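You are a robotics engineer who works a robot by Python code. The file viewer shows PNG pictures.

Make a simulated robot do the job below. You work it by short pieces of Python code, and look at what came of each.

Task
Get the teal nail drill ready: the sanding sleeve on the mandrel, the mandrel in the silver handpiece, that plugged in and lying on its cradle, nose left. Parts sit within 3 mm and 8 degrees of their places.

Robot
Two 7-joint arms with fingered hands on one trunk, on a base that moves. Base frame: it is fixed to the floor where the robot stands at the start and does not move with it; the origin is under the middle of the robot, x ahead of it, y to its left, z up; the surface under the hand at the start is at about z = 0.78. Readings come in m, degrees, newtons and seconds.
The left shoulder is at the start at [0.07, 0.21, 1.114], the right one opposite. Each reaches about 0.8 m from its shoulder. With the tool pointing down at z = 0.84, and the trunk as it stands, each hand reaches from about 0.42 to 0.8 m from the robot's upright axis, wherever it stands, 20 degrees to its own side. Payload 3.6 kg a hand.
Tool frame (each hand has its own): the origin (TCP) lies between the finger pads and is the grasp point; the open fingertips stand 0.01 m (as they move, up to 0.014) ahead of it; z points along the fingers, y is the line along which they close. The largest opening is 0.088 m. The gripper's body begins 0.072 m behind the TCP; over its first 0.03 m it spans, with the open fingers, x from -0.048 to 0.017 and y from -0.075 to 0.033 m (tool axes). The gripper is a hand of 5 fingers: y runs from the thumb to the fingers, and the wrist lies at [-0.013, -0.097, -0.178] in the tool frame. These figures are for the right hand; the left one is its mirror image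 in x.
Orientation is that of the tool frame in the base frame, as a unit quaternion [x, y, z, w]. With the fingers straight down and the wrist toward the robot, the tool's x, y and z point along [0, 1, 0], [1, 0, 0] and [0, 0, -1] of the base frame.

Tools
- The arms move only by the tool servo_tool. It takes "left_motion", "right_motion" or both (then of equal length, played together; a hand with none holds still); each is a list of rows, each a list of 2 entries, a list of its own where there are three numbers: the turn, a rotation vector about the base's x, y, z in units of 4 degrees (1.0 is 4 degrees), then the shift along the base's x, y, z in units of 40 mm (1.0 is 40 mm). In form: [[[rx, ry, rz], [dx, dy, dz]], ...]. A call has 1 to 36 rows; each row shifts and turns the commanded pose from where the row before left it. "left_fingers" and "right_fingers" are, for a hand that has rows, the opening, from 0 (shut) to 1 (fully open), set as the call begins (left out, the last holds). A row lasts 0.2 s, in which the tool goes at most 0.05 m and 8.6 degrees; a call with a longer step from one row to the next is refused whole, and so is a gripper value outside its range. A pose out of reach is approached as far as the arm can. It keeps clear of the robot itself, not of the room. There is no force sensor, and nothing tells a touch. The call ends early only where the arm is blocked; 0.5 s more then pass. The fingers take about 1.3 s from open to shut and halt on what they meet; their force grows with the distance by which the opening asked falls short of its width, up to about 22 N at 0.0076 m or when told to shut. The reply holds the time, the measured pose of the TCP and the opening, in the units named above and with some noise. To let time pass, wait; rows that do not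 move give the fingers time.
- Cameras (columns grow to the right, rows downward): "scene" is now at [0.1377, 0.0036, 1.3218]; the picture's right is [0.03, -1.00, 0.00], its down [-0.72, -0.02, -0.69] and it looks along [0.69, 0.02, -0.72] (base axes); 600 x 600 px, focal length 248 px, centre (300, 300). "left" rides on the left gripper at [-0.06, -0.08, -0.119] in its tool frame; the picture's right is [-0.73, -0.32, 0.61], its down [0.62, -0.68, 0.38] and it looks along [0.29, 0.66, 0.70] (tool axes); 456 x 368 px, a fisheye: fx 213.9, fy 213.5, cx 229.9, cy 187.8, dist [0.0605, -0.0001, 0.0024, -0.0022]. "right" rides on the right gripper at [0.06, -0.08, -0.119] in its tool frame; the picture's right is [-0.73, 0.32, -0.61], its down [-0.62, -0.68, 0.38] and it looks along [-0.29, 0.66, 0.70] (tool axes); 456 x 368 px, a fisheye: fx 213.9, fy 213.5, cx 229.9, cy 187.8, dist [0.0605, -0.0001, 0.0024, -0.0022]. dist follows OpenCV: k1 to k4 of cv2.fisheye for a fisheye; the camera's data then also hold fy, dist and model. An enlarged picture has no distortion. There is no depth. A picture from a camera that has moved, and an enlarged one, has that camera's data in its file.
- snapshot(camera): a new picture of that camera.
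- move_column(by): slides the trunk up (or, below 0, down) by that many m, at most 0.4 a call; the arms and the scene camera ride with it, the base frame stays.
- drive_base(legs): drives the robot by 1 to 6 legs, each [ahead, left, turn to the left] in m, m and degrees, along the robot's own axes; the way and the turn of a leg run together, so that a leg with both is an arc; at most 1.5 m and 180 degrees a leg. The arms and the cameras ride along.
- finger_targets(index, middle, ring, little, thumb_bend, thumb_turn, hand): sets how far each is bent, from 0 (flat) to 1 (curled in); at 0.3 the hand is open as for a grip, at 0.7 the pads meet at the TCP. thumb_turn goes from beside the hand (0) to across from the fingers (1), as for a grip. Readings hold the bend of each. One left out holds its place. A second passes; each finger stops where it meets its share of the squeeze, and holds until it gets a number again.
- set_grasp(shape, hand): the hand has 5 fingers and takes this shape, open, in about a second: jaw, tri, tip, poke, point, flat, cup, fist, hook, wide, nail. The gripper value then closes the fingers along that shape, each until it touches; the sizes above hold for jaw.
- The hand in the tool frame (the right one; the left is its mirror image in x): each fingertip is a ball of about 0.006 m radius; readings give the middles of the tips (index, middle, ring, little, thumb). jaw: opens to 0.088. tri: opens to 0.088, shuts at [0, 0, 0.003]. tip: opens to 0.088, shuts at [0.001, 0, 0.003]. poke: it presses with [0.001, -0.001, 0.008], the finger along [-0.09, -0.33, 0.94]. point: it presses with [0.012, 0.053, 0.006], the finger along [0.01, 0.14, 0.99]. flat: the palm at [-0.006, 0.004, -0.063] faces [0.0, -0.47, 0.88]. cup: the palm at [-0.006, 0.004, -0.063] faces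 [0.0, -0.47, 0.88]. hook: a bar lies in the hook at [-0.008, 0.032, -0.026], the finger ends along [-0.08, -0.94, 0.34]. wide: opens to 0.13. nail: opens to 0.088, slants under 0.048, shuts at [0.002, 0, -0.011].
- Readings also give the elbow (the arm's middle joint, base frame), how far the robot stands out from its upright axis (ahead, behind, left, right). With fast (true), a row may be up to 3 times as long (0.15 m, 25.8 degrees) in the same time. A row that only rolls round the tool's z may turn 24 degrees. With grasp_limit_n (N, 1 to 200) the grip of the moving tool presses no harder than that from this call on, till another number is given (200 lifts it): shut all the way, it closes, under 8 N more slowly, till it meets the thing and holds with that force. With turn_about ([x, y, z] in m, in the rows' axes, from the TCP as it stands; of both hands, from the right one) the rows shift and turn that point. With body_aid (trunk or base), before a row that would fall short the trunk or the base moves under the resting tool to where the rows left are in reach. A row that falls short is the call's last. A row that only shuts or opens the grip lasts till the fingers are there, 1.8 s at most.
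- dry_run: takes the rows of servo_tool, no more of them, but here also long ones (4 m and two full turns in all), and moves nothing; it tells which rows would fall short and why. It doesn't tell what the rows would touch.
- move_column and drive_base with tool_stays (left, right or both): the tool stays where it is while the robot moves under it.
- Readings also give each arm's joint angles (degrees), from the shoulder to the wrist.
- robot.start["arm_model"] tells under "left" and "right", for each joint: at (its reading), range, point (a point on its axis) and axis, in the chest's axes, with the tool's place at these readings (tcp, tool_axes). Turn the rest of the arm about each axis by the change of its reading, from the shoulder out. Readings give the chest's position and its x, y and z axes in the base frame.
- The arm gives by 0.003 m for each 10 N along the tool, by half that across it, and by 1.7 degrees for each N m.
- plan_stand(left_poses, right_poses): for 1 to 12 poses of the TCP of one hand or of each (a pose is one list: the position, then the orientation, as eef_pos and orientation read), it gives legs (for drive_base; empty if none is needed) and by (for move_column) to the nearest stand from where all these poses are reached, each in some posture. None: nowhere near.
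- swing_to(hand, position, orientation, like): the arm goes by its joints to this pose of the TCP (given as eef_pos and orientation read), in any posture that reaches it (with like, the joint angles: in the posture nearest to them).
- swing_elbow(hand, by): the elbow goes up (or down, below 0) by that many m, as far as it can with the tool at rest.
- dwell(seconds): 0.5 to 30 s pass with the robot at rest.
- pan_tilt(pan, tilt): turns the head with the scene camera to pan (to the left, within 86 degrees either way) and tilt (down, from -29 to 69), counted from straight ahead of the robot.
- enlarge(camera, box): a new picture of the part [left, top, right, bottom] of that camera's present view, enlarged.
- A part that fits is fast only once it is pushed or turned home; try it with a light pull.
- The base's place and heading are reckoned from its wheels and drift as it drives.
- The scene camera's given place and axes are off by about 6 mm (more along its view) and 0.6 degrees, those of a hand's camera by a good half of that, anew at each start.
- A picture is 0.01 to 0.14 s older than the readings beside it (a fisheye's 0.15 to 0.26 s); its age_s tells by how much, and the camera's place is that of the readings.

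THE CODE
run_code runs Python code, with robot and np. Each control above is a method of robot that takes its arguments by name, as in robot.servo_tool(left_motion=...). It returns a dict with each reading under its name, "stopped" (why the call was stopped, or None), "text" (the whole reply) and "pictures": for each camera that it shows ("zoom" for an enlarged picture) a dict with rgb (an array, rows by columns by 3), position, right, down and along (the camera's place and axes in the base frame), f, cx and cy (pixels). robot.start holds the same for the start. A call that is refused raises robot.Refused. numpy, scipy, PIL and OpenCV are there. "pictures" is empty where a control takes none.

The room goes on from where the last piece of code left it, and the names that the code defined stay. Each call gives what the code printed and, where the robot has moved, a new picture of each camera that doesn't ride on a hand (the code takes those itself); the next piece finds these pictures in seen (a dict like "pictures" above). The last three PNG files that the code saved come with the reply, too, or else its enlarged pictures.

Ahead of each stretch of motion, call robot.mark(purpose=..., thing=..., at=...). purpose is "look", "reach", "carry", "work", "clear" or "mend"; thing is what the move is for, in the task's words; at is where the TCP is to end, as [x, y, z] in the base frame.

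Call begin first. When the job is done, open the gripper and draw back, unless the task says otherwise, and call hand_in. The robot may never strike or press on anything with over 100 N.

Request:
begin()

```text
The code runs in /workdir/runs/start0.
time: 0.0
left_eef_pos: [0.428, 0.2606, 1.0832]
left_orientation: [0.707, 0.708, -0.001, -0.001]
left_finger_gap: 0.0876
left_shape: jaw
left_bend: [0.3, 0.3, 0.3, 0.3, 0.3, 0.97]
left_fingertips: [[-0.005, 0.0491, 0.002], [0.009, 0.0503, 0.0029], [0.0229, 0.0501, 0.0002], [0.0357, 0.0475, -0.0157], [0.0, -0.0497, 0.0006]]
left_joint angles: [137.3, 73.7, -109.2, 130.4, 86.0, -81.0, 56.6]
left_elbow: [0.154, 0.496, 1.191]
right_eef_pos: [0.5548, -0.1412, 1.1227]
right_orientation: [0.708, 0.706, -0.001, 0.0]
right_finger_gap: 0.0876
right_shape: jaw
right_bend: [0.3, 0.3, 0.3, 0.3, 0.3, 0.97]
right_fingertips: [[0.0046, 0.0485, 0.0021], [-0.009, 0.0505, 0.003], [-0.0223, 0.0496, 0.0003], [-0.0361, 0.0487, -0.0158], [0.0, -0.0501, 0.0008]]
right_joint angles: [120.2, 40.6, -95.7, 99.4, 83.1, -80.9, 59.7]
right_elbow: [0.2907, -0.3869, 1.237]
trunk travel left (down, up): [-0.65, 0.29]
robot x, y, heading: [-0.0014, 0.0008, -0.3]
stands out: [0.618, 0.267, 0.566, 0.454]
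chest position: [0.0026, 0.0005, 1.1137]
chest axes: [[1.0, 0.0, -0.0024], [0.0, 1.0, -0.0005], [0.0024, 0.0005, 1.0]]
head pan, tilt: [1.9, 46.1]
at 0 s; pictures: scene
```

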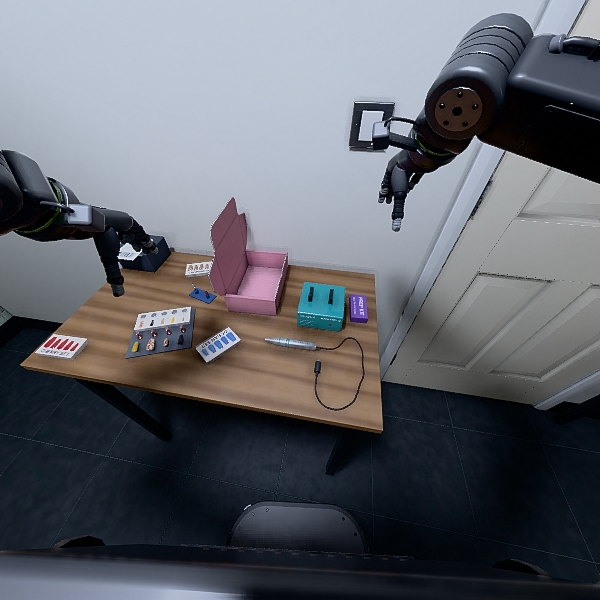

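```python
from PIL import Image
import os
print(robot.start.keys())
p=robot.start['pictures']['scene']
print({k:v for k,v in p.items() if k!='rgb'})
print(robot.start['arm_model'])
def save(p,name):
    Image.fromarray(p['rgb']).save(name)
Z={}
for n,b in {'a':[250,265,390,425],'b':[170,260,250,330],'c':[285,270,375,345]}.items():
    r=robot.enlarge(camera='scene',box=b)
    Z[n]=r['pictures']['zoom']
    print(n,{k:v for k,v in Z[n].items() if k!='rgb'},Z[n]['rgb'].shape)
```

```text
dict_keys(['stopped', 'text', 'time', 'left_eef_pos', 'left_orientation', 'left_finger_gap', 'left_shape', 'left_bend', 'left_fingertips', 'left_joint angles', 'left_elbow', 'right_eef_pos', 'right_orientation', 'right_finger_gap', 'right_shape', 'right_bend', 'right_fingertips', 'right_joint angles', 'right_elbow', 'trunk travel left (down, up)', 'robot x, y, heading', 'stands out', 'chest position', 'chest axes', 'head pan, tilt', 'pictures', 'arm_model'])
{'position': array([0.1377, 0.0036, 1.3218]), 'right': array([ 3.380e-02, -9.994e-01,  4.000e-04]), 'down': array([-0.7212, -0.0247, -0.6922]), 'along': array([ 0.6918,  0.0231, -0.7217]), 'f': 248.0, 'cx': 300.0, 'cy': 300.0, 'age_s': 0.13}
{'left': {'at': [137.26, 73.65, -109.22, 130.41, 86.03, -80.97, 56.6], 'range': [[-66.0, 170.0], [-23.0, 147.0], [-147.0, 147.0], [2.0, 144.0], [-164.0, 164.0], [-81.0, 81.0], [-172.0, 172.0]], 'point': [[0.0673, 0.1418, 0.0004], [0.0673, 0.2097, 0.0004], [0.0848, 0.298, 0.0195], [0.1506, 0.4963, 0.0771], [0.2202, 0.4357, 0.109], [0.3248, 0.2724, 0.1493], [0.358, 0.2724, 0.1055]], 'axis': [[0.0, -1.0, -0.0005], [-0.7361, -0.0004, 0.6769], [-0.1905, -0.9595, -0.2077], [0.4812, 0.0931, -0.8716], [-0.528, 0.8245, -0.2034], [-0.6647, -0.5503, -0.5053], [-0.6049, -0.0005, 0.7963]], 'slides': [False, False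, False, False, False, False, False], 'tcp': [0.4223, 0.2599, -0.0282], 'tool_axes': [[-0.0001, 1.0, 0.0005], [1.0, 0.0001, 0.0038], [0.0038, 0.0005, -1.0]]}, 'right': {'at': [120.25, 40.57, -95.72, 99.45, 83.12, -80.91, 59.73], 'range': [[-66.0, 170.0], [-23.0, 147.0], [-147.0, 147.0], [2.0, 144.0], [-164.0, 164.0], [-81.0, 81.0], [-172.0, 172.0]], 'point': [[0.0673, -0.1429, 0.0002], [0.0673, -0.2109, 0.0002], [0.1276, -0.2707, 0.0355], [0.286, -0.3884, 0.125], [0.3537, -0.3241, 0.1536], [0.4513, -0.1553, 0.1883], [0.4845, -0.1553, 0.1445]], 'axis': [[0.0, -1.0, -0.0005], [0.5059, 0.0005, -0.8626], [0.6553, -0.6505, 0.3839], [-0.4475, 0.0752, 0.8911], [0.4928, 0.8523, 0.1755], [0.6873, -0.5049, 0.5221], [0.6048, -0.0003, -0.7964]], 'slides': [False, False, False, False, False, False, False], 'tcp': [0.5488, -0.1427, 0.0109], 'tool_axes': [[0.0009, 1.0, 0.0004], [1.0, -0.0009, 0.0037], [0.0037, 0.0004, -1.0]]}}
a {'position': array([0.1377, 0.0036, 1.3218]), 'right': array([ 3.380e-02, -9.994e-01,  4.000e-04]), 'down': array([-0.7212, -0.0247, -0.6922]), 'along': array([ 0.6918,  0.0231, -0.7217]), 'f': 930.1, 'cx': 225.0, 'cy': 131.2, 'age_s': 0.13} (600, 600, 3)
b {'position': array([0.1377, 0.0036, 1.3218]), 'right': array([ 3.380e-02, -9.994e-01,  4.000e-04]), 'down': array([-0.7212, -0.0247, -0.6922]), 'along': array([ 0.6918,  0.0231, -0.7217]), 'f': 1860.2, 'cx': 975.0, 'cy': 337.5, 'age_s': 0.13} (600, 600, 3)
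c {'position': array([0.1377, 0.0036, 1.3218]), 'right': array([ 3.380e-02, -9.994e-01,  4.000e-04]), 'down': array([-0.7212, -0.0247, -0.6922]), 'along': array([ 0.6918,  0.0231, -0.7217]), 'f': 1653.5, 'cx': 100.0, 'cy': 250.0, 'age_s': 0.13} (600, 600, 3)
at 0 s; pictures: 002_zoom.png, 003_zoom.png, 004_zoom.png
```

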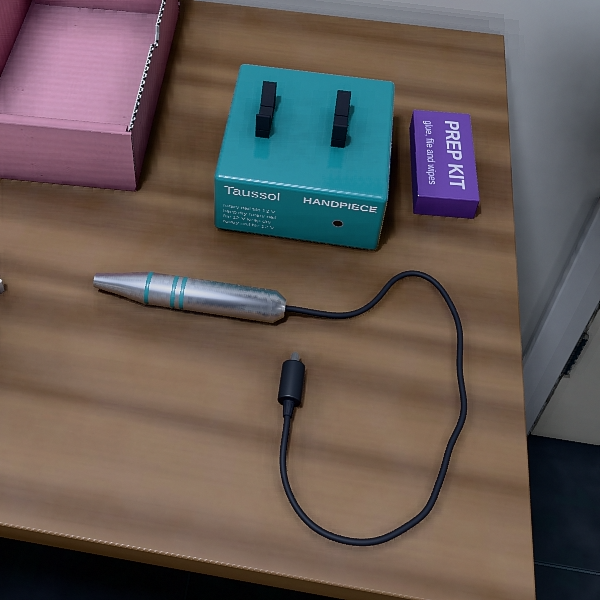

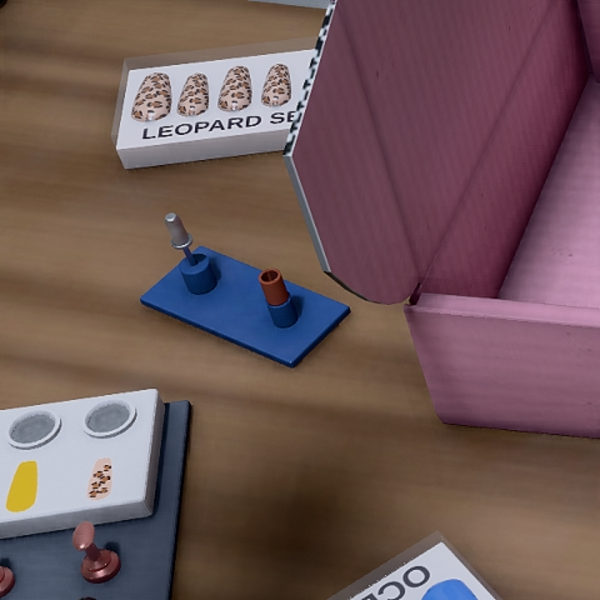

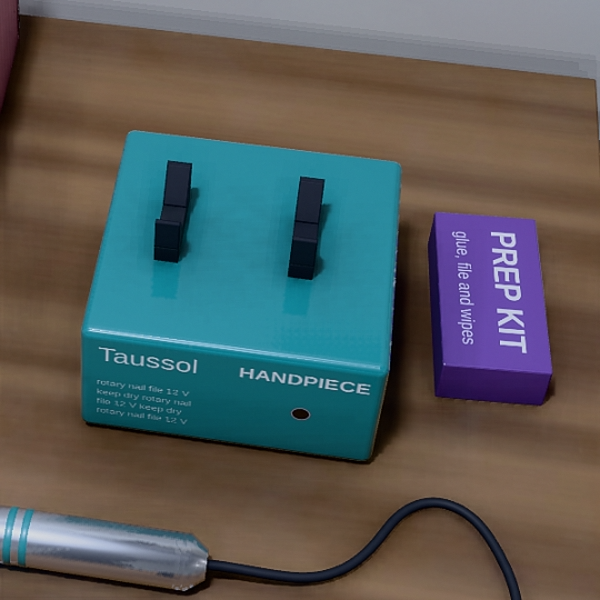

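```python
def zoom(b,cam='scene'):
    r=robot.enlarge(camera=cam,box=b); return r['pictures']['zoom']
Z['d']=zoom([185,278,225,318])
Z['e']=zoom([255,325,325,365])
Z['f']=zoom([300,350,340,390])
for k in 'def': print(k,Z[k]['f'],Z[k]['cx'],Z[k]['cy'],Z[k]['rgb'].shape)
```

```text
d 3720.4 1725.0 330.0 (600, 600, 3)
e 2126.0 385.7 -85.7 (600, 600, 3)
f 3720.4 0.0 -750.0 (600, 600, 3)
at 0 s; pictures: 005_zoom.png, 006_zoom.png, 007_zoom.png
```

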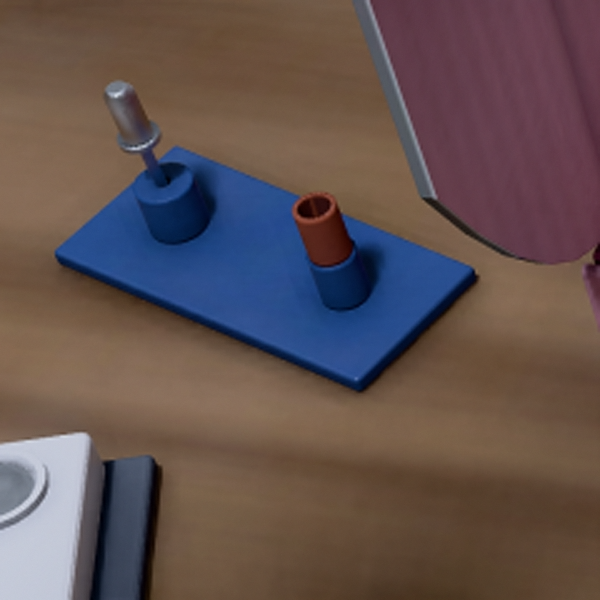

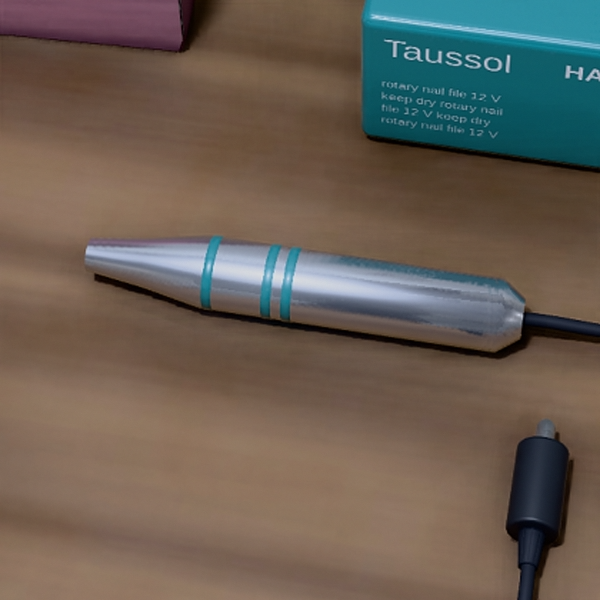

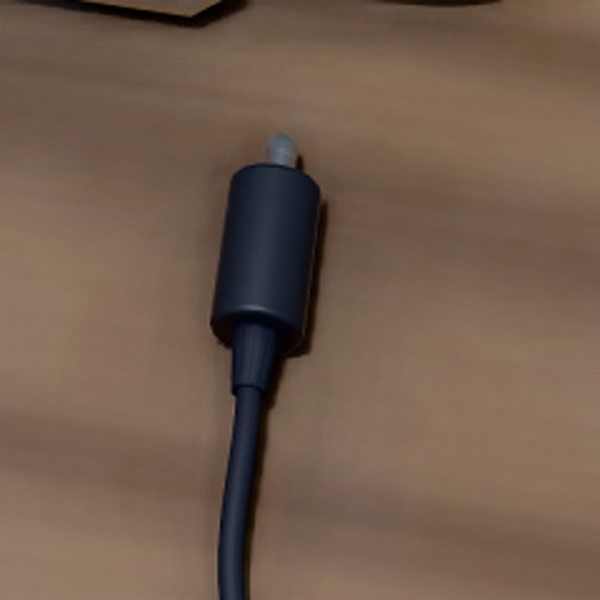

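```python
L0=robot.snapshot(camera='left')['pictures']['left']
R0=robot.snapshot(camera='right')['pictures']['right']
save(L0,'L0.png');save(R0,'R0.png')
for p in (L0,R0): print({k:v for k,v in p.items() if k!='rgb'})
```

```text
{'position': array([0.3468, 0.201 , 1.2012]), 'right': array([-0.3241, -0.7265, -0.6059]), 'down': array([-0.6818,  0.6233, -0.3828]), 'along': array([ 0.6558,  0.2891, -0.6974]), 'f': 213.9, 'cx': 229.9, 'cy': 187.8, 'fy': 213.5, 'dist': array([ 0.0605, -0.0001,  0.0024, -0.0022]), 'model': 'fisheye', 'age_s': 0.178}
{'position': array([ 0.476 , -0.0806,  1.2413]), 'right': array([ 0.3226, -0.7251,  0.6084]), 'down': array([-0.6814, -0.624 , -0.3825]), 'along': array([ 0.657 , -0.2912, -0.6954]), 'f': 213.9, 'cx': 229.9, 'cy': 187.8, 'fy': 213.5, 'dist': array([ 0.0605, -0.0001,  0.0024, -0.0022]), 'model': 'fisheye', 'age_s': 0.205}
at 0 s; pictures: L0.png, R0.png
```

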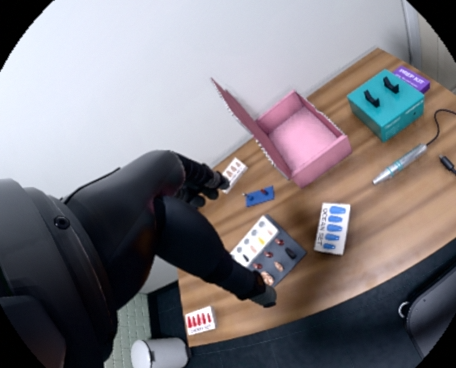

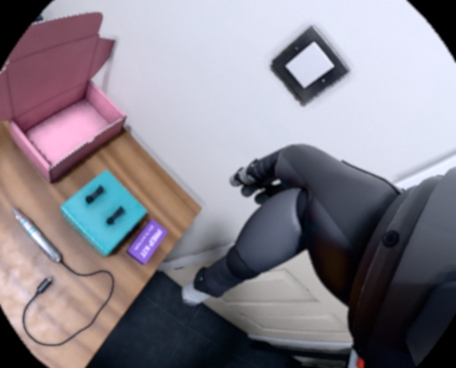

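```python
import cv2
from scipy.spatial.transform import Rotation as Rot
np.set_printoptions(precision=4,suppress=True,linewidth=150)
def ray(p,u,v):
    if p.get('model')=='fisheye':
        K=np.array([[p['f'],0,p['cx']],[0,p['fy'],p['cy']],[0,0,1]])
        x,y=cv2.fisheye.undistortPoints(np.array([[[u,v]]],float),K,np.array(p['dist'],float))[0,0]
    else:
        x=(u-p['cx'])/p['f'];y=(v-p['cy'])/p.get('fy',p['f'])
    d=x*np.array(p['right'])+y*np.array(p['down'])+np.array(p['along'])
    return np.array(p['position'],float),d/np.linalg.norm(d)
def proj(p,X):
    d=np.array(X,float)-p['position']
    c=np.array([d@p['right'],d@p['down'],d@p['along']])
    if p.get('model')=='fisheye':
        r=np.hypot(c[0],c[1]);th=np.arctan2(r,c[2]);k=p['dist']
        td=th*(1+k[0]*th**2+k[1]*th**4+k[2]*th**6+k[3]*th**8)
        return np.array([p['f']*td*c[0]/r+p['cx'],p['fy']*td*c[1]/r+p['cy']])
    return np.array([p['f']*c[0]/c[2]+p['cx'],p.get('fy',p['f'])*c[1]/c[2]+p['cy']])
def onz(p,u,v,z):
    o,d=ray(p,u,v);return o+d*(z-o[2])/d[2]
def tri(obs):
    A=np.zeros((3,3));b=np.zeros(3);rs=[ray(*o) for o in obs]
    for o,d in rs:
        M=np.eye(3)-np.outer(d,d);A+=M;b+=M@o
    X=np.linalg.solve(A,b)
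    return X,[round(float(np.linalg.norm(np.cross(X-o,d))),4) for o,d in rs]
Z['l1']=zoom([235,170,285,220],'left')
Z['l2']=zoom([340,60,456,200],'left')
Z['r1']=zoom([0,160,170,330],'right')
for k in ['l1','l2','r1']: print(k,{a:v for a,v in Z[k].items() if a!='rgb'},Z[k]['rgb'].shape)
```

```text
l1 {'position': array([0.3468, 0.201 , 1.2012]), 'right': array([-0.3241, -0.7265, -0.6059]), 'down': array([-0.6818,  0.6233, -0.3828]), 'along': array([ 0.6558,  0.2891, -0.6974]), 'f': 1701.1, 'cx': -17.2, 'cy': 168.6, 'age_s': 0.178} (456, 456, 3)
l2 {'position': array([0.3468, 0.201 , 1.2012]), 'right': array([-0.3241, -0.7265, -0.6059]), 'down': array([-0.6818,  0.6233, -0.3828]), 'along': array([ 0.6558,  0.2891, -0.6974]), 'f': 204.7, 'cx': 17.0, 'cy': 438.6, 'age_s': 0.178} (456, 456, 3)
r1 {'position': array([ 0.476 , -0.0806,  1.2413]), 'right': array([ 0.3226, -0.7251,  0.6084]), 'down': array([-0.6814, -0.624 , -0.3825]), 'along': array([ 0.657 , -0.2912, -0.6954]), 'f': 194.9, 'cx': 417.8, 'cy': 37.8, 'age_s': 0.205} (456, 456, 3)
at 0 s; pictures: 010_zoom.png, 011_zoom.png, 012_zoom.png
```

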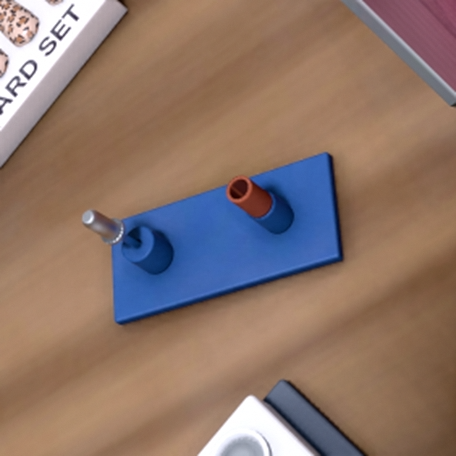

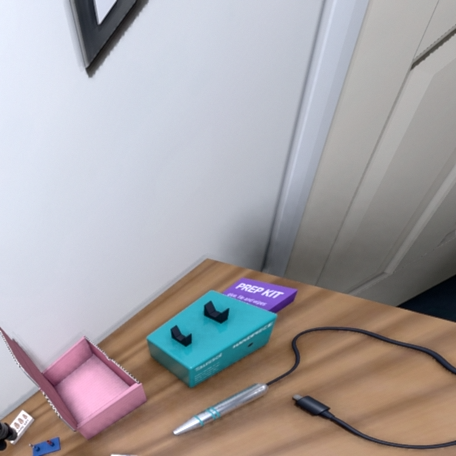

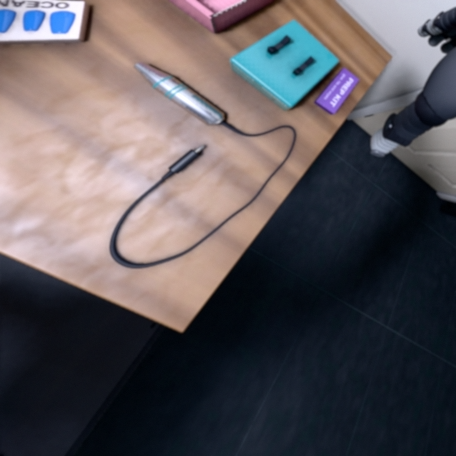

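```python
Z['l3']=zoom([345,65,430,150],'left')
Z['l4']=zoom([368,130,456,195],'left')
Z['r2']=zoom([55,165,150,260],'right')
for k in ['l3','l4','r2']: print(k,{a:v for a,v in Z[k].items() if a in('f','cx','cy')},Z[k]['rgb'].shape)
print('mandrel top',tri([(Z['d'],118,89),(Z['l1'],89,217)]))
print('sleeve top',tri([(Z['d'],314,208),(Z['l1'],239,189)]))
for a,b in [((56,255),(116,320)),((360,382),(342,258)),((477,271),(330,153))]:
    print('plate',tri([(Z['d'],*a),(Z['l1'],*b)]))
```

```text
l3 {'f': 546.8, 'cx': -323.0, 'cy': 520.2} (456, 456, 3)
l4 {'f': 525.3, 'cx': -383.7, 'cy': 322.3} (456, 456, 3)
r2 {'f': 693.4, 'cx': 725.9, 'cy': 123.4} (456, 456, 3)
mandrel top (array([0.6413, 0.3237, 0.8479]), [0.0026, 0.0026])
sleeve top (array([0.6292, 0.2876, 0.8302]), [0.0022, 0.0022])
plate (array([0.6324, 0.3434, 0.8131]), [0.0018, 0.0018])
plate (array([0.6059, 0.2783, 0.8075]), [0.0023, 0.0023])
plate (array([0.6387, 0.2655, 0.8042]), [0.0024, 0.0024])
at 0 s; pictures: 013_zoom.png, 014_zoom.png, 015_zoom.png
```

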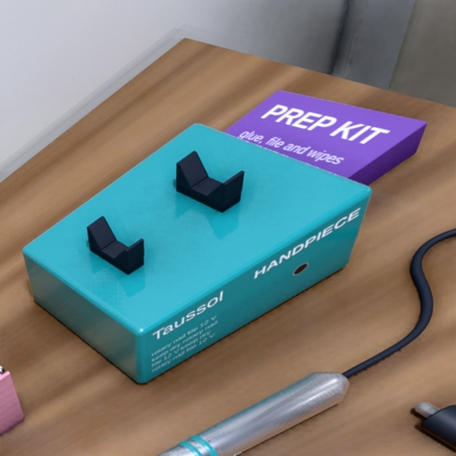

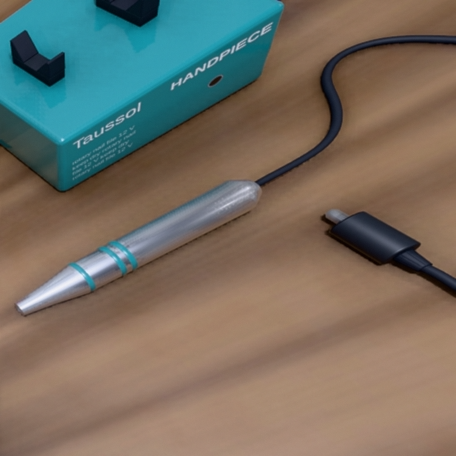

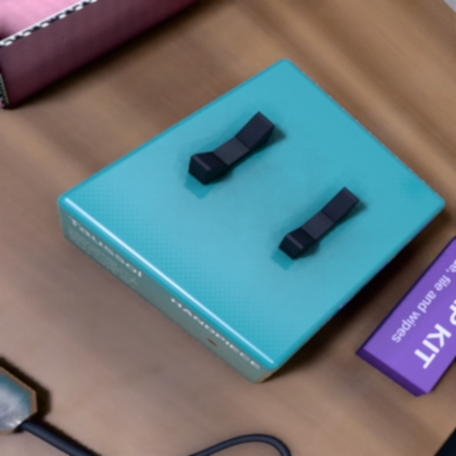

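```python
Z['r3']=zoom([5,200,75,300],'right')
Z['r4']=zoom([0,5,135,190],'right')
Z['l5']=zoom([200,70,360,200],'left')
for k in ['r3','r4','l5']: print(k,{a:v for a,v in Z[k].items() if a in('f','cx','cy')},Z[k]['rgb'].shape)
```

```text
r3 {'f': 510.6, 'cx': 888.8, 'cy': -11.4} (456, 456, 3)
r4 {'f': 211.1, 'cx': 452.5, 'cy': 452.5} (456, 456, 3)
l5 {'f': 505.4, 'cx': 77.4, 'cy': 383.3} (456, 456, 3)
at 0 s; pictures: 016_zoom.png, 017_zoom.png, 018_zoom.png
```

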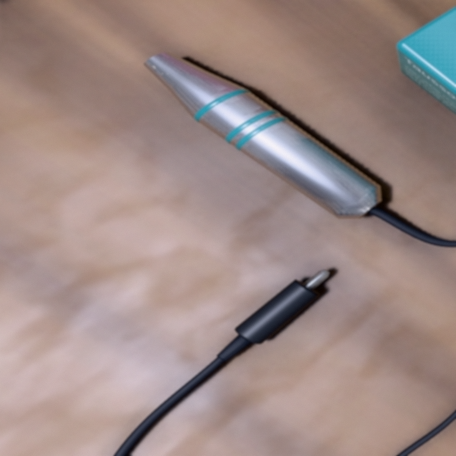

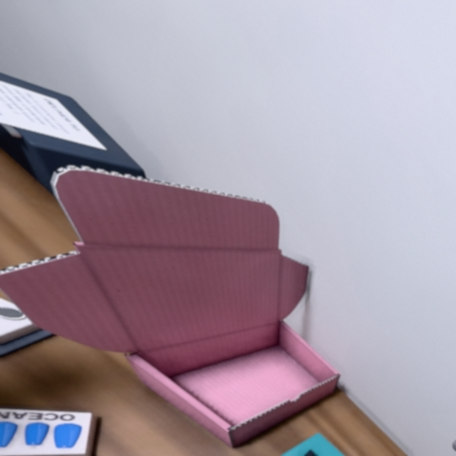

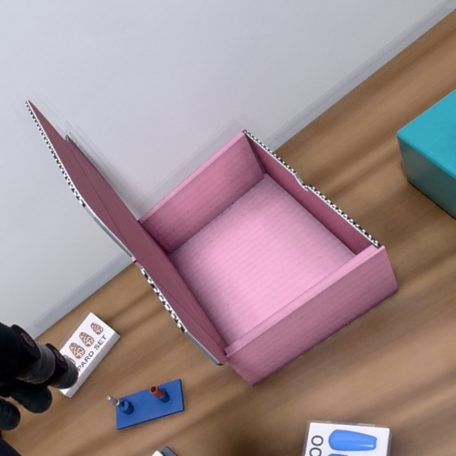

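```python
Z['g']=zoom([175,190,305,320])
Z['h']=zoom([120,280,250,375])
Z['l6']=zoom([225,195,360,300],'left')
for k in ['g','h','l6']: print(k,{a:v for a,v in Z[k].items() if a in('f','cx','cy')},Z[k]['rgb'].shape)
```

```text
g {'f': 1144.8, 'cx': 576.9, 'cy': 507.7} (600, 600, 3)
h {'f': 1144.8, 'cx': 830.8, 'cy': 173.1} (600, 600, 3)
l6 {'f': 595.3, 'cx': 14.4, 'cy': 27.0} (456, 456, 3)
at 0 s; pictures: 019_zoom.png, 020_zoom.png, 021_zoom.png
```

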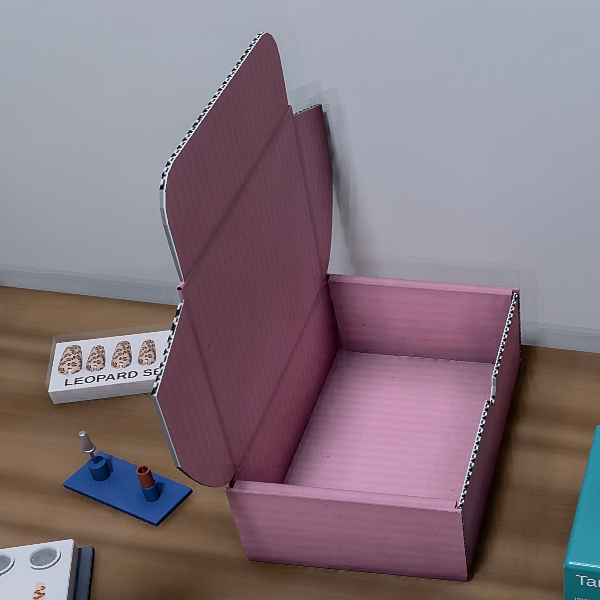

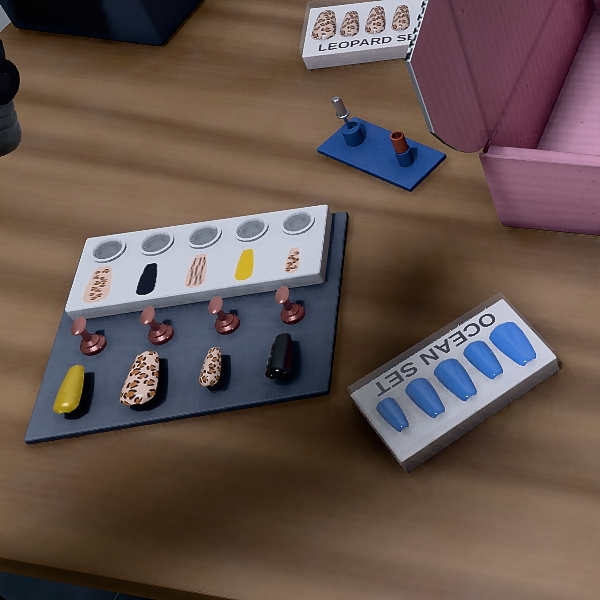

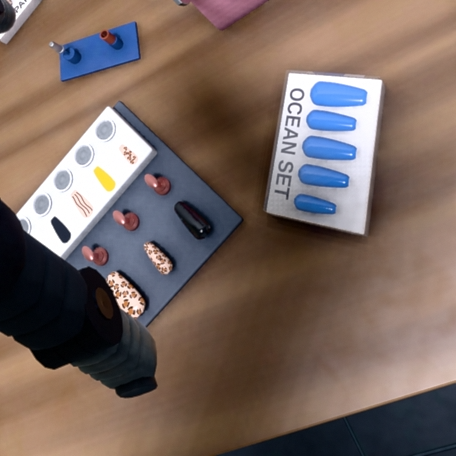

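```python
from scipy.optimize import least_squares
camof=lambda k:'L' if k.startswith('l') else ('R' if k.startswith('r') else 'S')
P={
'tb_bl':[('c',131,131),('l3',20,252),('r2',285,59)],
'tb_br':[('c',402,162),('l3',197,123),('r2',446,203)],
'tb_fl':[('c',82,328),('l3',140,333),('r2',59,202)],
'tb_fr':[('c',390,371),('l3',371,190),('r2',274,367)],
'socket':[('c',300.5,413),('l3',301,269),('r2',212,342)],
'cL_b1':[('c',168,161),('l3',87,228),('r2',259,111)],
'cL_b2':[('c',192,163),('l3',103,216),('r2',274,125)],
'cR_b1':[('c',301,177),('l3',177,164),('r2',345,186)],
'cR_b2':[('c',325,179),('l3',194,151),('r2',360,201)],
'cL_f2':[('c',180,222),('l3',143,238)],
'cR_f2':[('c',317,240),('l3',243,171)],
'nose':[('e',88,257),('l4',21,309),('r3',151,62)],
'tail':[('e',526,321),('l4',257,183),('r3',374,209)],
'pin':[('f',282,134),('l4',326,213),('r3',330,272)],
'relief':[('f',247,390),('l4',428,270),('r3',221,357)],
'mtop':[('d',118,89),('l1',89,217)],
'stop':[('d',314,208),('l1',239,189)],
'pl1':[('d',56,255),('l1',116,320)],
'pl2':[('d',360,382),('l1',342,258)],
'pl3':[('d',477,271),('l1',330,153)],
'pk_fr_top':[('g',461,511),('l5',384,247),('r4',230,430)],
'pk_br_top':[('g',518,289),('l5',245,130),('r4',338,375)],
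'pk_fr_bot':[('g',469,581),('l5',398,289),('r4',233,447)],
'pk_fl_bot':[('g',247,561),('l5',252,385)],
'lid_fold_f':[('g',181,288),('l5',133,261),('r4',77,244)],
'lid_ear':[('g',155,394),('l5',186,333),('r4',0,274)],
'lid_top_f':[('g',163,175),('l5',80,200),('r4',58,172)],
'lid_top_b':[('g',265,33),('l5',28,101),('r4',272,205)],
'tray1':[('h',348,213),('l6',119,101)],
'tray2':[('h',329,391),('l6',242,220)],
}
def adj(p,d):
    q=dict(p);R=Rot.from_rotvec(d[3:]).as_matrix()
    q['position']=p['position']+d[:3]
    for k in('right','down','along'):q[k]=R@p[k]
    return q
names=list(P)
X0=np.array([tri([(Z[k],u,v) for k,u,v in P[n]])[0] for n in names])
def res(x):
    D={'S':x[0:6],'L':x[6:12],'R':x[12:18]};X=x[18:].reshape(-1,3);r=[]
    for i,n in enumerate(names):
        for k,u,v in P[n]:
            s=6 if n.startswith('lid_top') else (3 if n.startswith(('tb','lid')) else 1.5)
            r+=list((proj(adj(Z[k],D[camof(k)]),X[i])-[u,v])/s)
    r+=list(x[0:3]/0.005)+list(x[3:6]/np.radians(.45))
    for a in(6,12): r+=list(x[a:a+3]/0.0025)+list(x[a+3:a+6]/np.radians(.3))
    I=names.index
    for a,b in[('pl1','pl2'),('pl2','pl3'),('tray1','tray2'),('tb_bl','tb_br'),('tb_bl','tb_fl'),('tb_fr','tb_fl'),('pk_fr_bot','pk_fl_bot'),('pk_fr_top','pk_br_top')]:
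        r.append((X[I(a),2]-X[I(b),2])/0.0007)
    r.append((X[I('pl1'),2]-X[I('pk_fl_bot'),2]-0.003)/0.001)
    r.append((X[I('tray1'),2]-X[I('pk_fl_bot'),2]-0.003)/0.001)
    return np.array(r)
s=least_squares(res,np.r_[np.zeros(18),X0.ravel()],loss='soft_l1',x_scale=0.001)
print(s.cost); D0={'S':s.x[0:6],'L':s.x[6:12],'R':s.x[12:18]}
for k,d in D0.items(): print(k,d[:3],np.degrees(d[3:]))
X=dict(zip(names,s.x[18:].reshape(-1,3)))
for n in names: print(n,X[n],[np.round(proj(adj(Z[k],D0[camof(k)]),X[n])-[u,v],1).tolist() for k,u,v in P[n]])
```

```text
21.586175149013943
S [ 0.0005 -0.0021  0.0021] [-0.3538  0.2569  0.305 ]
L [0.0011 0.0007 0.0006] [ 0.2968 -0.3007 -0.1656]
R [-0.0013 -0.0002 -0.0012] [-0.1888  0.0892  0.091 ]
tb_bl [0.6727 0.0064 0.837 ] [[-1.3, 0.1], [2.5, -2.3], [-0.0, -1.3]]
tb_br [ 0.658  -0.1106  0.837 ] [[-0.2, 0.8], [-0.1, -0.2], [0.5, -0.3]]
tb_fl [0.557  0.021  0.8371] [[2.0, 3.0], [-0.5, 0.7], [0.0, -3.1]]
tb_fr [ 0.5423 -0.0951  0.837 ] [[-3.0, -0.4], [1.0, -0.5], [1.3, 0.6]]
socket [ 0.5435 -0.0651  0.8077] [[0.1, 0.0], [0.3, 0.2], [-0.0, -0.4]]
cL_b1 [ 0.63   -0.01    0.8602] [[0.0, -0.1], [-0.4, -0.1], [-0.1, 0.4]]
cL_b2 [ 0.6281 -0.0196  0.8613] [[-0.2, -0.1], [-0.2, -0.1], [0.1, 0.4]]
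cR_b1 [ 0.6232 -0.0638  0.8601] [[-0.0, -0.2], [-0.3, -0.0], [-0.0, 0.5]]
cR_b2 [ 0.6217 -0.0735  0.8606] [[0.4, 0.3], [0.5, 0.1], [-0.2, -1.5]]
cL_f2 [ 0.5933 -0.015   0.8623] [[0.1, -0.2], [0.2, 0.3]]
cR_f2 [ 0.5867 -0.0683  0.8615] [[0.1, -0.2], [0.2, 0.3]]
nose [0.4995 0.1017 0.7902] [[-0.1, -0.4], [0.9, 1.7], [0.3, -0.2]]
tail [ 0.4846 -0.0303  0.7878] [[2.0, -1.0], [-1.5, 4.3], [-0.9, 1.9]]
pin [ 0.4539 -0.0357  0.784 ] [[-0.2, 0.3], [0.9, -0.5], [0.0, -3.8]]
relief [ 0.4078 -0.0295  0.7862] [[-0.2, 0.2], [-0.4, -1.1], [0.1, 0.8]]
mtop [0.666  0.3366 0.8221] [[-0.2, 0.3], [-0.1, -0.5]]
stop [0.6495 0.2965 0.8073] [[0.1, -0.2], [0.1, 0.4]]
pl1 [0.6587 0.3591 0.7821] [[0.4, -0.7], [0.1, 2.0]]
pl2 [0.6259 0.287  0.7822] [[-0.1, 1.4], [-0.9, -1.6]]
pl3 [0.6578 0.2725 0.7821] [[-0.4, 0.1], [0.3, -0.7]]
pk_fr_top [0.5911 0.0831 0.8415] [[0.5, -0.4], [-0.5, 0.0], [-1.2, 1.4]]
pk_br_top [0.8067 0.0666 0.8416] [[-0.3, 1.4], [-0.5, -0.6], [1.5, -0.6]]
pk_fr_bot [0.5909 0.0828 0.779 ] [[-0.3, -0.9], [0.4, 0.9], [0.7, 1.5]]
pk_fl_bot [0.601  0.2231 0.779 ] [[0.5, -0.9], [0.2, 2.4]]
lid_fold_f [0.6153 0.2214 0.9755] [[-1.2, -0.6], [0.7, -0.4], [0.1, 1.1]]
lid_ear [0.5648 0.2267 0.9468] [[0.1, 0.5], [-3.9, -1.7], [-1.0, 4.6]]
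lid_top_f [0.6279 0.2196 1.0304] [[-0.1, 3.3], [-0.3, -1.6], [1.3, -3.0]]
lid_top_b [0.7927 0.2072 1.0288] [[0.9, -0.0], [-1.6, -0.0], [-1.3, 1.1]]
tray1 [0.6049 0.3211 0.7818] [[-0.4, -0.4], [0.6, -0.1]]
tray2 [0.4749 0.2884 0.7818] [[-0.5, 0.1], [0.3, -0.6]]
at 0 s; pictures: none, as the robot has not moved
```

```python
from scipy.spatial.transform import Slerp
STD=np.array([[0,1,0],[1,0,0],[0,0,-1]],float).T
def Rz(a):return Rot.from_euler('z',a,degrees=True).as_matrix()
def Rx(a):return Rot.from_euler('x',a,degrees=True).as_matrix()
def Ry(a):return Rot.from_euler('y',a,degrees=True).as_matrix()
def pose(r,h):return np.array(r[h+'_eef_pos'],float),Rot.from_quat(r[h+'_orientation']).as_matrix()
CMD={h:pose(robot.start,h) for h in('left','right')}
def path(h,wps,n,start=None):
    """smooth path through waypoints [(p,R),..] in n rows"""
    from scipy.interpolate import PchipInterpolator
    pts=[start or CMD[h]]+list(wps)
    Ps=np.array([p for p,_ in pts]);Rs=Rot.from_matrix(np.array([R for _,R in pts]))
    seg=[max(np.linalg.norm(Ps[i+1]-Ps[i])/0.04,np.degrees((Rs[i+1]*Rs[i].inv()).magnitude())/7,1e-6) for i in range(len(pts)-1)]
    s=np.r_[0,np.cumsum(seg)];s/=s[-1]
    t=np.linspace(0,1,n+1)
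    t=np.clip(0.5*t+0.5*(3*t**2-2*t**3),0,1) if n>2 else t
    pp=PchipInterpolator(s,Ps)(t);rr=Slerp(s,Rs)(t)
    return [[(np.degrees((rr[i+1]*rr[i].inv()).as_rotvec())/4).tolist(),((pp[i+1]-pp[i])/0.04).tolist()] for i in range(n)]
def show(r,hs=('left','right')):
    print('t',r['time'],'stopped',r['stopped'])
    for h in hs:
        p,R=pose(r,h)
        print(h,p,'err mm',np.round((p-CMD[h][0])*1000,1),'deg',np.round(np.degrees(Rot.from_matrix(R@CMD[h][1].T).as_rotvec()),2),'gap',r[h+'_finger_gap'],'q',r[h+'_joint angles'])
def go(n,left=None,right=None,dry=False,**kw):
    global last
    a={}
    if left is not None:a['left_motion']=path('left',left,n)
    if right is not None:a['right_motion']=path('right',right,n)
    if dry:
        r=robot.dry_run(**a);print(r['text']);return r
    r=robot.servo_tool(**a,**kw)
    if left is not None:CMD['left']=left[-1]
    if right is not None:CMD['right']=right[-1]
    last=r;show(r,[h for h,w in(('left',left),('right',right)) if w is not None]);return r
RL=Rz(-55)@STD
go(14,left=[(np.array([0.585,0.335,0.92]),RL),(np.array([0.6495,0.2965,0.85]),RL),(np.array([0.6495,0.2965,0.805]),RL)],dry=True)
robot.mark(purpose='reach',thing='sanding sleeve',at=[0.6495,0.2965,0.805])
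r=robot.set_grasp(shape='tri',hand='left');print(r['text'])
```

```text
every row is in reach
left fingertips at the last pose, as now bent (base frame): [[0.672, 0.253, 0.804], [0.684, 0.26, 0.803], [0.696, 0.268, 0.806], [0.705, 0.278, 0.822], [0.619, 0.337, 0.805]]
time: 0.9
left_eef_pos: [0.4282, 0.2601, 1.0835]
left_orientation: [0.707, 0.708, -0.002, 0.0]
left_finger_gap: 0.0867
left_shape: tri
left_bend: [0.31, 0.3, 0.92, 0.93, 0.3, 0.97]
left_fingertips: [[-0.0075, 0.0484, 0.0019], [0.0073, 0.0502, 0.003], [0.0213, -0.007, -0.0412], [0.0313, -0.0074, -0.0471], [0.0, -0.0497, 0.0006]]
left_joint angles: [137.2, 73.5, -109.2, 130.3, 86.1, -81.0, 56.7]
left_elbow: [0.154, 0.496, 1.191]
right_eef_pos: [0.555, -0.1417, 1.1231]
right_orientation: [0.708, 0.706, -0.002, 0.0]
right_finger_gap: 0.0876
right_shape: jaw
right_bend: [0.3, 0.3, 0.3, 0.3, 0.3, 0.97]
right_fingertips: [[0.0046, 0.0485, 0.0021], [-0.009, 0.0505, 0.003], [-0.0223, 0.0496, 0.0003], [-0.0361, 0.0487, -0.0158], [0.0, -0.0501, 0.0008]]
right_joint angles: [120.3, 40.5, -95.7, 99.3, 83.2, -81.0, 59.6]
right_elbow: [0.2907, -0.3869, 1.237]
trunk travel left (down, up): [-0.65, 0.29]
robot x, y, heading: [-0.0014, 0.0008, -0.3]
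stands out: [0.619, 0.267, 0.566, 0.454]
chest position: [0.0026, 0.0005, 1.1137]
chest axes: [[1.0, 0.0, -0.0024], [0.0, 1.0, -0.0005], [0.0024, 0.0005, 1.0]]
head pan, tilt: [1.9, 46.1]
at 1 s; pictures: scene
```

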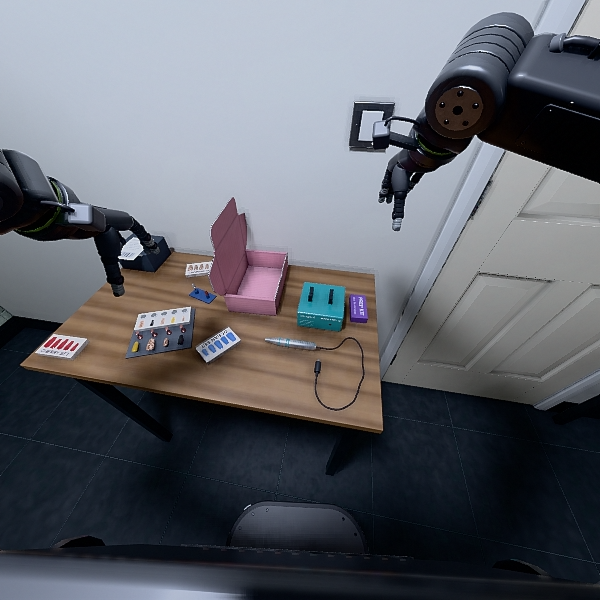

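```python
CMD['left']=(np.array([0.4281,0.2603,1.0833]),STD.copy())
CMD['right']=(np.array([0.5549,-0.1414,1.1229]),STD.copy())
robot.mark(purpose='reach',thing='sanding sleeve',at=[0.6495,0.2965,0.805])
r=go(10,left=[(np.array([0.53,0.315,0.98]),Rz(-40)@STD),(np.array([0.605,0.315,0.89]),RL)],left_fingers=0.3)
print(r['left_fingertips'],r['chest position'])
def hz(cam,Xc,half,name=None):
    p=robot.snapshot(camera=cam)['pictures'][cam]
    u,v=proj(p,Xc);H,W=p['rgb'].shape[:2]
    u=min(max(u,half),W-half);v=min(max(v,half),H-half)
    r=robot.enlarge(camera=cam,box=[int(round(u-half)),int(round(v-half)),int(round(u+half)),int(round(v+half))])
    z=r['pictures']['zoom'];z['full']=p;z['r']={k:v for k,v in r.items() if k!='pictures'}
    if name:Z[name]=z;save(z['rgb'] if False else z,name+'.png')
    return z
z=hz('left',[0.657,0.316,0.803],40,'lA');save(z['full'],'full.png')
print({k:v for k,v in z.items() if k not in('rgb','full','r')}); print(z['r'].keys())
```

```text
t 4.3 stopped None
left [0.601  0.3159 0.892 ] err mm [-4.   0.9  2. ] deg [-0.25  0.04  0.28] gap 0.0245 q [96.3, 54.9, -109.2, 70.8, 128.1, -51.9, -53.7]
[[-0.0064, 0.0198, 0.0025], [0.0072, 0.0191, 0.0027], [0.0207, -0.006, -0.0458], [0.031, -0.007, -0.0518], [0.0005, -0.0203, 0.0034]] [0.0031, -0.0005, 1.1156]
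{'position': array([0.5062, 0.348 , 1.0104]), 'right': array([-0.7794, -0.1591, -0.6061]), 'down': array([ 0.1147,  0.9146, -0.3877]), 'along': array([ 0.616 , -0.3717, -0.6945]), 'f': 1112.0, 'cx': 164.7, 'cy': -90.2, 'age_s': 0.181}
dict_keys(['stopped', 'text', '5.20 times; it has an f, cx and cy of its own'])
at 4 s; pictures: scene, lA.png, full.png
```

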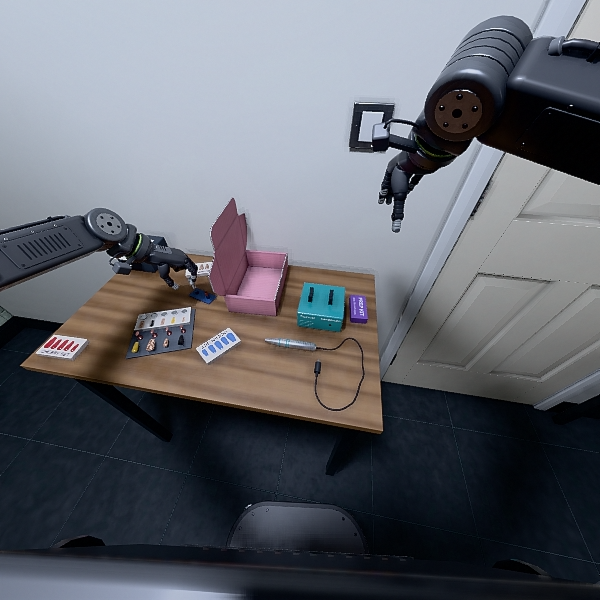

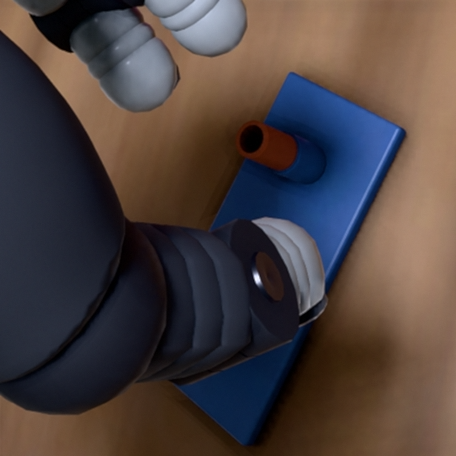

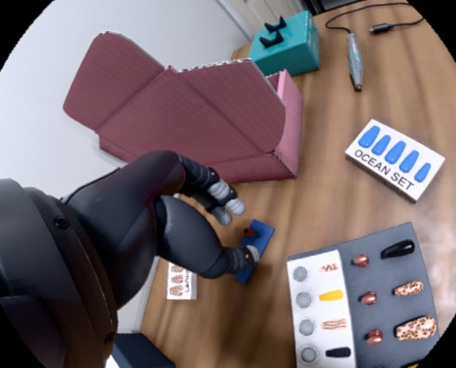

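```python
r=robot.snapshot(camera='left');print(r['text'])
def campose(p,h='left'):
    """tool pose from the hand camera's data"""
    return None
for i in range(4):
    p=robot.snapshot(camera='left')['pictures']['left'];print(p['position'],p['along'],p['right'])
z=Z['lA']
pp,R=pose(last,'left')
for t in last['left_fingertips']: print(proj(z,pp+R@np.array(t)))
print(proj(z,X['stop']),proj(z,X['pl2']),proj(z,X['pl3']),proj(z,X['pl1']))
print(R.T@(z['position']-pp),R.T@z['right'],R.T@z['down'],R.T@z['along'])
```

```text
taken
[0.5062 0.348  1.0104] [ 0.616  -0.3717 -0.6945] [-0.7794 -0.1591 -0.6061]
[0.5062 0.348  1.0104] [ 0.616  -0.3717 -0.6945] [-0.7794 -0.1591 -0.6061]
[0.5062 0.348  1.0104] [ 0.616  -0.3717 -0.6945] [-0.7794 -0.1591 -0.6061]
[0.5062 0.348  1.0104] [ 0.616  -0.3717 -0.6945] [-0.7794 -0.1591 -0.6061]
[183.3168 -16.9842]
[120.2358  40.8155]
[-178.917   152.8964]
[-283.4851  200.7122]
[252.7619 246.1664]
[252.4987 124.8334] [403.2318 112.2197] [292.6899  55.9224] [244.2069 430.0466]
[-0.0592 -0.0806 -0.1185] [-0.7263 -0.3222  0.6073] [ 0.623  -0.6817  0.3836] [0.2904 0.657  0.6957]
at 4 s; pictures: none, as the robot has not moved
```

```python
Z['lA']['st']=last
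CMD['left']=(np.array([0.6012,0.3157,0.8918]),RL)
r=go(5,left=[(np.array([0.6495,0.2965,0.838]),RL)])
def hz(cam,Xc,half,name,sv=True):
    p=robot.snapshot(camera=cam)['pictures'][cam]
    u,v=proj(p,Xc);H,W=p['rgb'].shape[:2]
    u=min(max(u,half),W-half);v=min(max(v,half),H-half)
    z=robot.enlarge(camera=cam,box=[int(round(u-half)),int(round(v-half)),int(round(u+half)),int(round(v+half))])['pictures']['zoom']
    z['full']=p;z['st']={k:v for k,v in last.items() if k!='pictures'};z['cam']=cam
    Z[name]=z
    if sv:save(z,name+'.png')
    return z
z=hz('left',[0.655,0.303,0.825],50,'lB')
z=hz('scene',[0.655,0.305,0.82],22,'sB')
print(r['left_fingertips'])
```

```text
t 6.0 stopped None
left [0.6514 0.2953 0.8395] err mm [ 1.9 -1.2  1.5] deg [-0.25  0.04  0.17] gap 0.0245 q [85.3, 40.8, -103.8, 48.9, 132.5, -53.0, -62.9]
[[-0.0064, 0.0198, 0.0025], [0.0072, 0.0191, 0.0027], [0.0207, -0.006, -0.0458], [0.031, -0.007, -0.0518], [0.0005, -0.0203, 0.0034]]
at 6 s; pictures: scene, lB.png, sB.png
```

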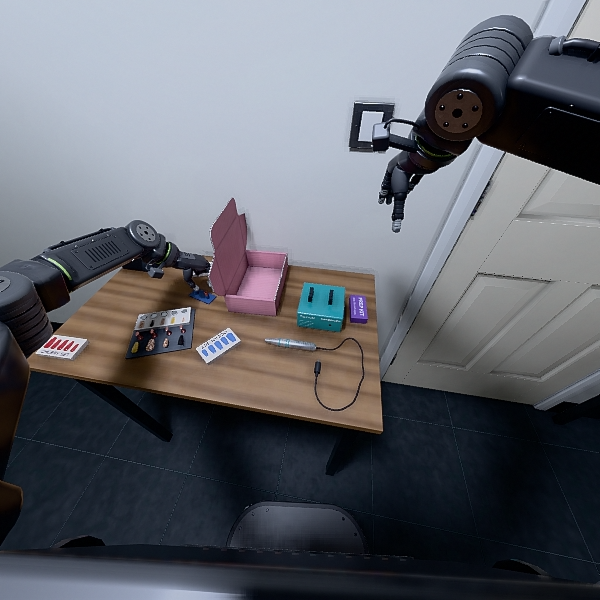

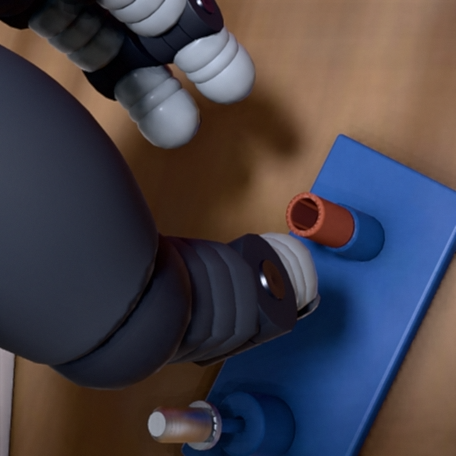

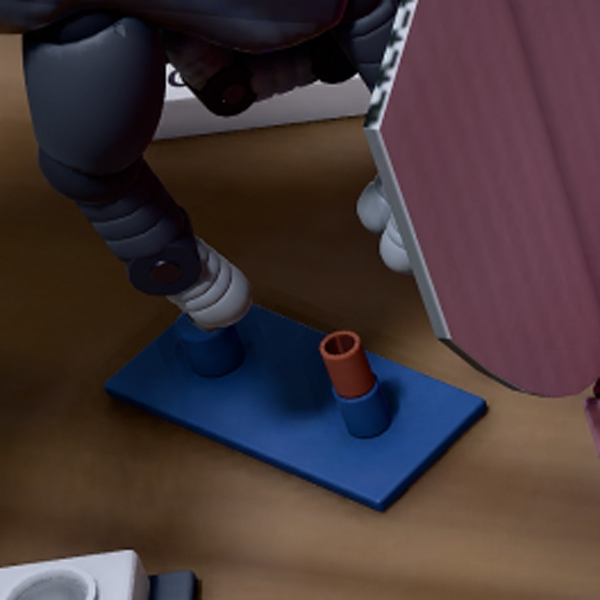

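```python
def orth(M):
    U,_,V=np.linalg.svd(M);return U@V
CT={'left':(np.array([-0.06,-0.08,-0.119]),orth(np.array([[-0.7265,-0.3225,0.6068],[0.6232,-0.6815,0.3835],[0.2897,0.6568,0.6961]]).T)),
    'right':(np.array([0.06,-0.08,-0.119]),orth(np.array([[-0.7265,0.3225,-0.6068],[-0.6232,-0.6815,0.3835],[-0.2897,0.6568,0.6961]]).T))}
def camR(p):return orth(np.array([p['right'],p['down'],p['along']]).T)
def toolof(p,h):
    R=camR(p)@CT[h][1].T;return p['position']-R@CT[h][0],R
for k in('lA','lB'):
    p,R=toolof(Z[k],'left');p2,R2=pose(Z[k]['st'],'left');print(k,p,p2,np.degrees(Rot.from_matrix(R@R2.T).as_rotvec()))
print(toolof(L0,'left')[0],toolof(R0,'right')[0])
def crop(name,c,half,s=6,marks=(),out=None):
    im=Z[name]['rgb'];x0,y0=int(c[0]-half),int(c[1]-half)
    M=np.array([[s,0,-x0*s+(s-1)/2],[0,s,-y0*s+(s-1)/2]],float)
    o=cv2.warpAffine(im,M,(2*half*s,2*half*s),flags=cv2.INTER_CUBIC).copy()
    step=10 if half<=60 else 20
    for g in range((x0//step+1)*step,x0+2*half,step):
        x=int((g-x0)*s+(s-1)/2);cv2.line(o,(x,0),(x,6),(255,255,0),1);cv2.putText(o,str(g),(x-12,18),0,0.35,(255,255,0),1)
    for g in range((y0//step+1)*step,y0+2*half,step):
        y=int((g-y0)*s+(s-1)/2);cv2.line(o,(0,y),(6,y),(255,255,0),1);cv2.putText(o,str(g),(8,y+4),0,0.35,(255,255,0),1)
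    for m in marks:
        m=np.array(m,float)
        if m.ndim==1:
            q=(m[:2]-[x0,y0])*s+(s-1)/2;cv2.drawMarker(o,(int(round(q[0])),int(round(q[1]))),(0,255,0),cv2.MARKER_CROSS,10,1)
        else:
            q=(m-[x0,y0])*s+(s-1)/2;cv2.polylines(o,[np.round(q*16).astype(np.int32)],False,(0,255,0),1,cv2.LINE_AA,4)
    if out:Image.fromarray(o).save(out)
    return o
hz('left',[0.650,0.2965,0.81],30,'lB2');hz('left',[0.666,0.3366,0.81],30,'lB3')
print(Z['lB2']['f'],Z['lB3']['f'])
```

```text
lA [0.6014 0.3169 0.8915] [0.601  0.3159 0.892 ] [-0.0005 -0.0358  0.0231]
lB [0.6515 0.2956 0.8374] [0.6514 0.2953 0.8395] [-0.0084 -0.0795  0.0183]
[0.4266 0.2609 1.082 ] [ 0.556  -0.1408  1.1224]
1505.6 1343.7
at 6 s; pictures: lB2.png, lB3.png
```

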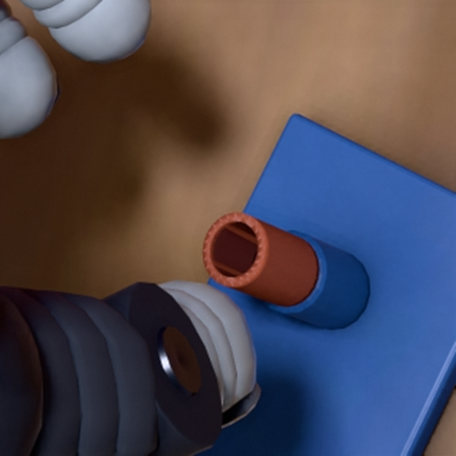

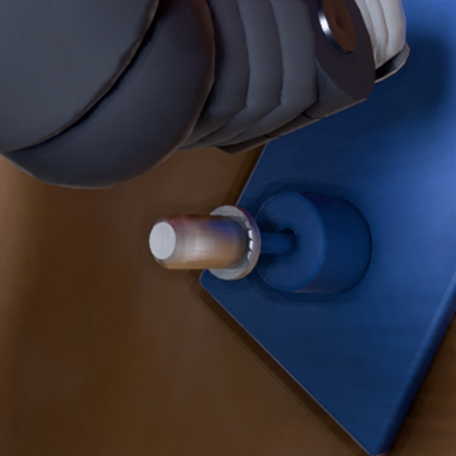

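```python
for i in range(3):
    r=robot.dwell(seconds=0.5);last=r
    p=robot.snapshot(camera='left')['pictures']['left']
    print(r['left_eef_pos'],r['left_orientation'],r['left_joint angles'],r['chest position'],toolof(p,'left')[0],r['right_eef_pos'])
z=hz('left',[0.650,0.2965,0.81],30,'lB4')
print(z['f'],z['cx'],z['cy'],Z['lB2']['cx'],Z['lB2']['cy'])
```

```text
[0.6515, 0.2953, 0.8395] [0.953, 0.302, -0.001, 0.002] [85.4, 40.9, -103.8, 49.0, 132.5, -53.0, -62.9] [0.0034, -0.0007, 1.1156] [0.6516 0.2957 0.8374] [0.5549, -0.1416, 1.1227]
[0.6515, 0.2954, 0.8395] [0.953, 0.302, -0.001, 0.002] [85.4, 40.9, -103.8, 49.0, 132.5, -53.0, -62.9] [0.0034, -0.0007, 1.1156] [0.6516 0.2957 0.8374] [0.555, -0.1415, 1.1227]
[0.6515, 0.2954, 0.8395] [0.953, 0.302, -0.001, 0.002] [85.4, 40.9, -103.8, 49.0, 132.5, -53.0, -62.9] [0.0034, -0.0007, 1.1156] [0.6516 0.2957 0.8374] [0.555, -0.1416, 1.1227]
1505.6 40.6 -135.9 40.6 -135.9
at 7 s; pictures: scene, lB4.png
```

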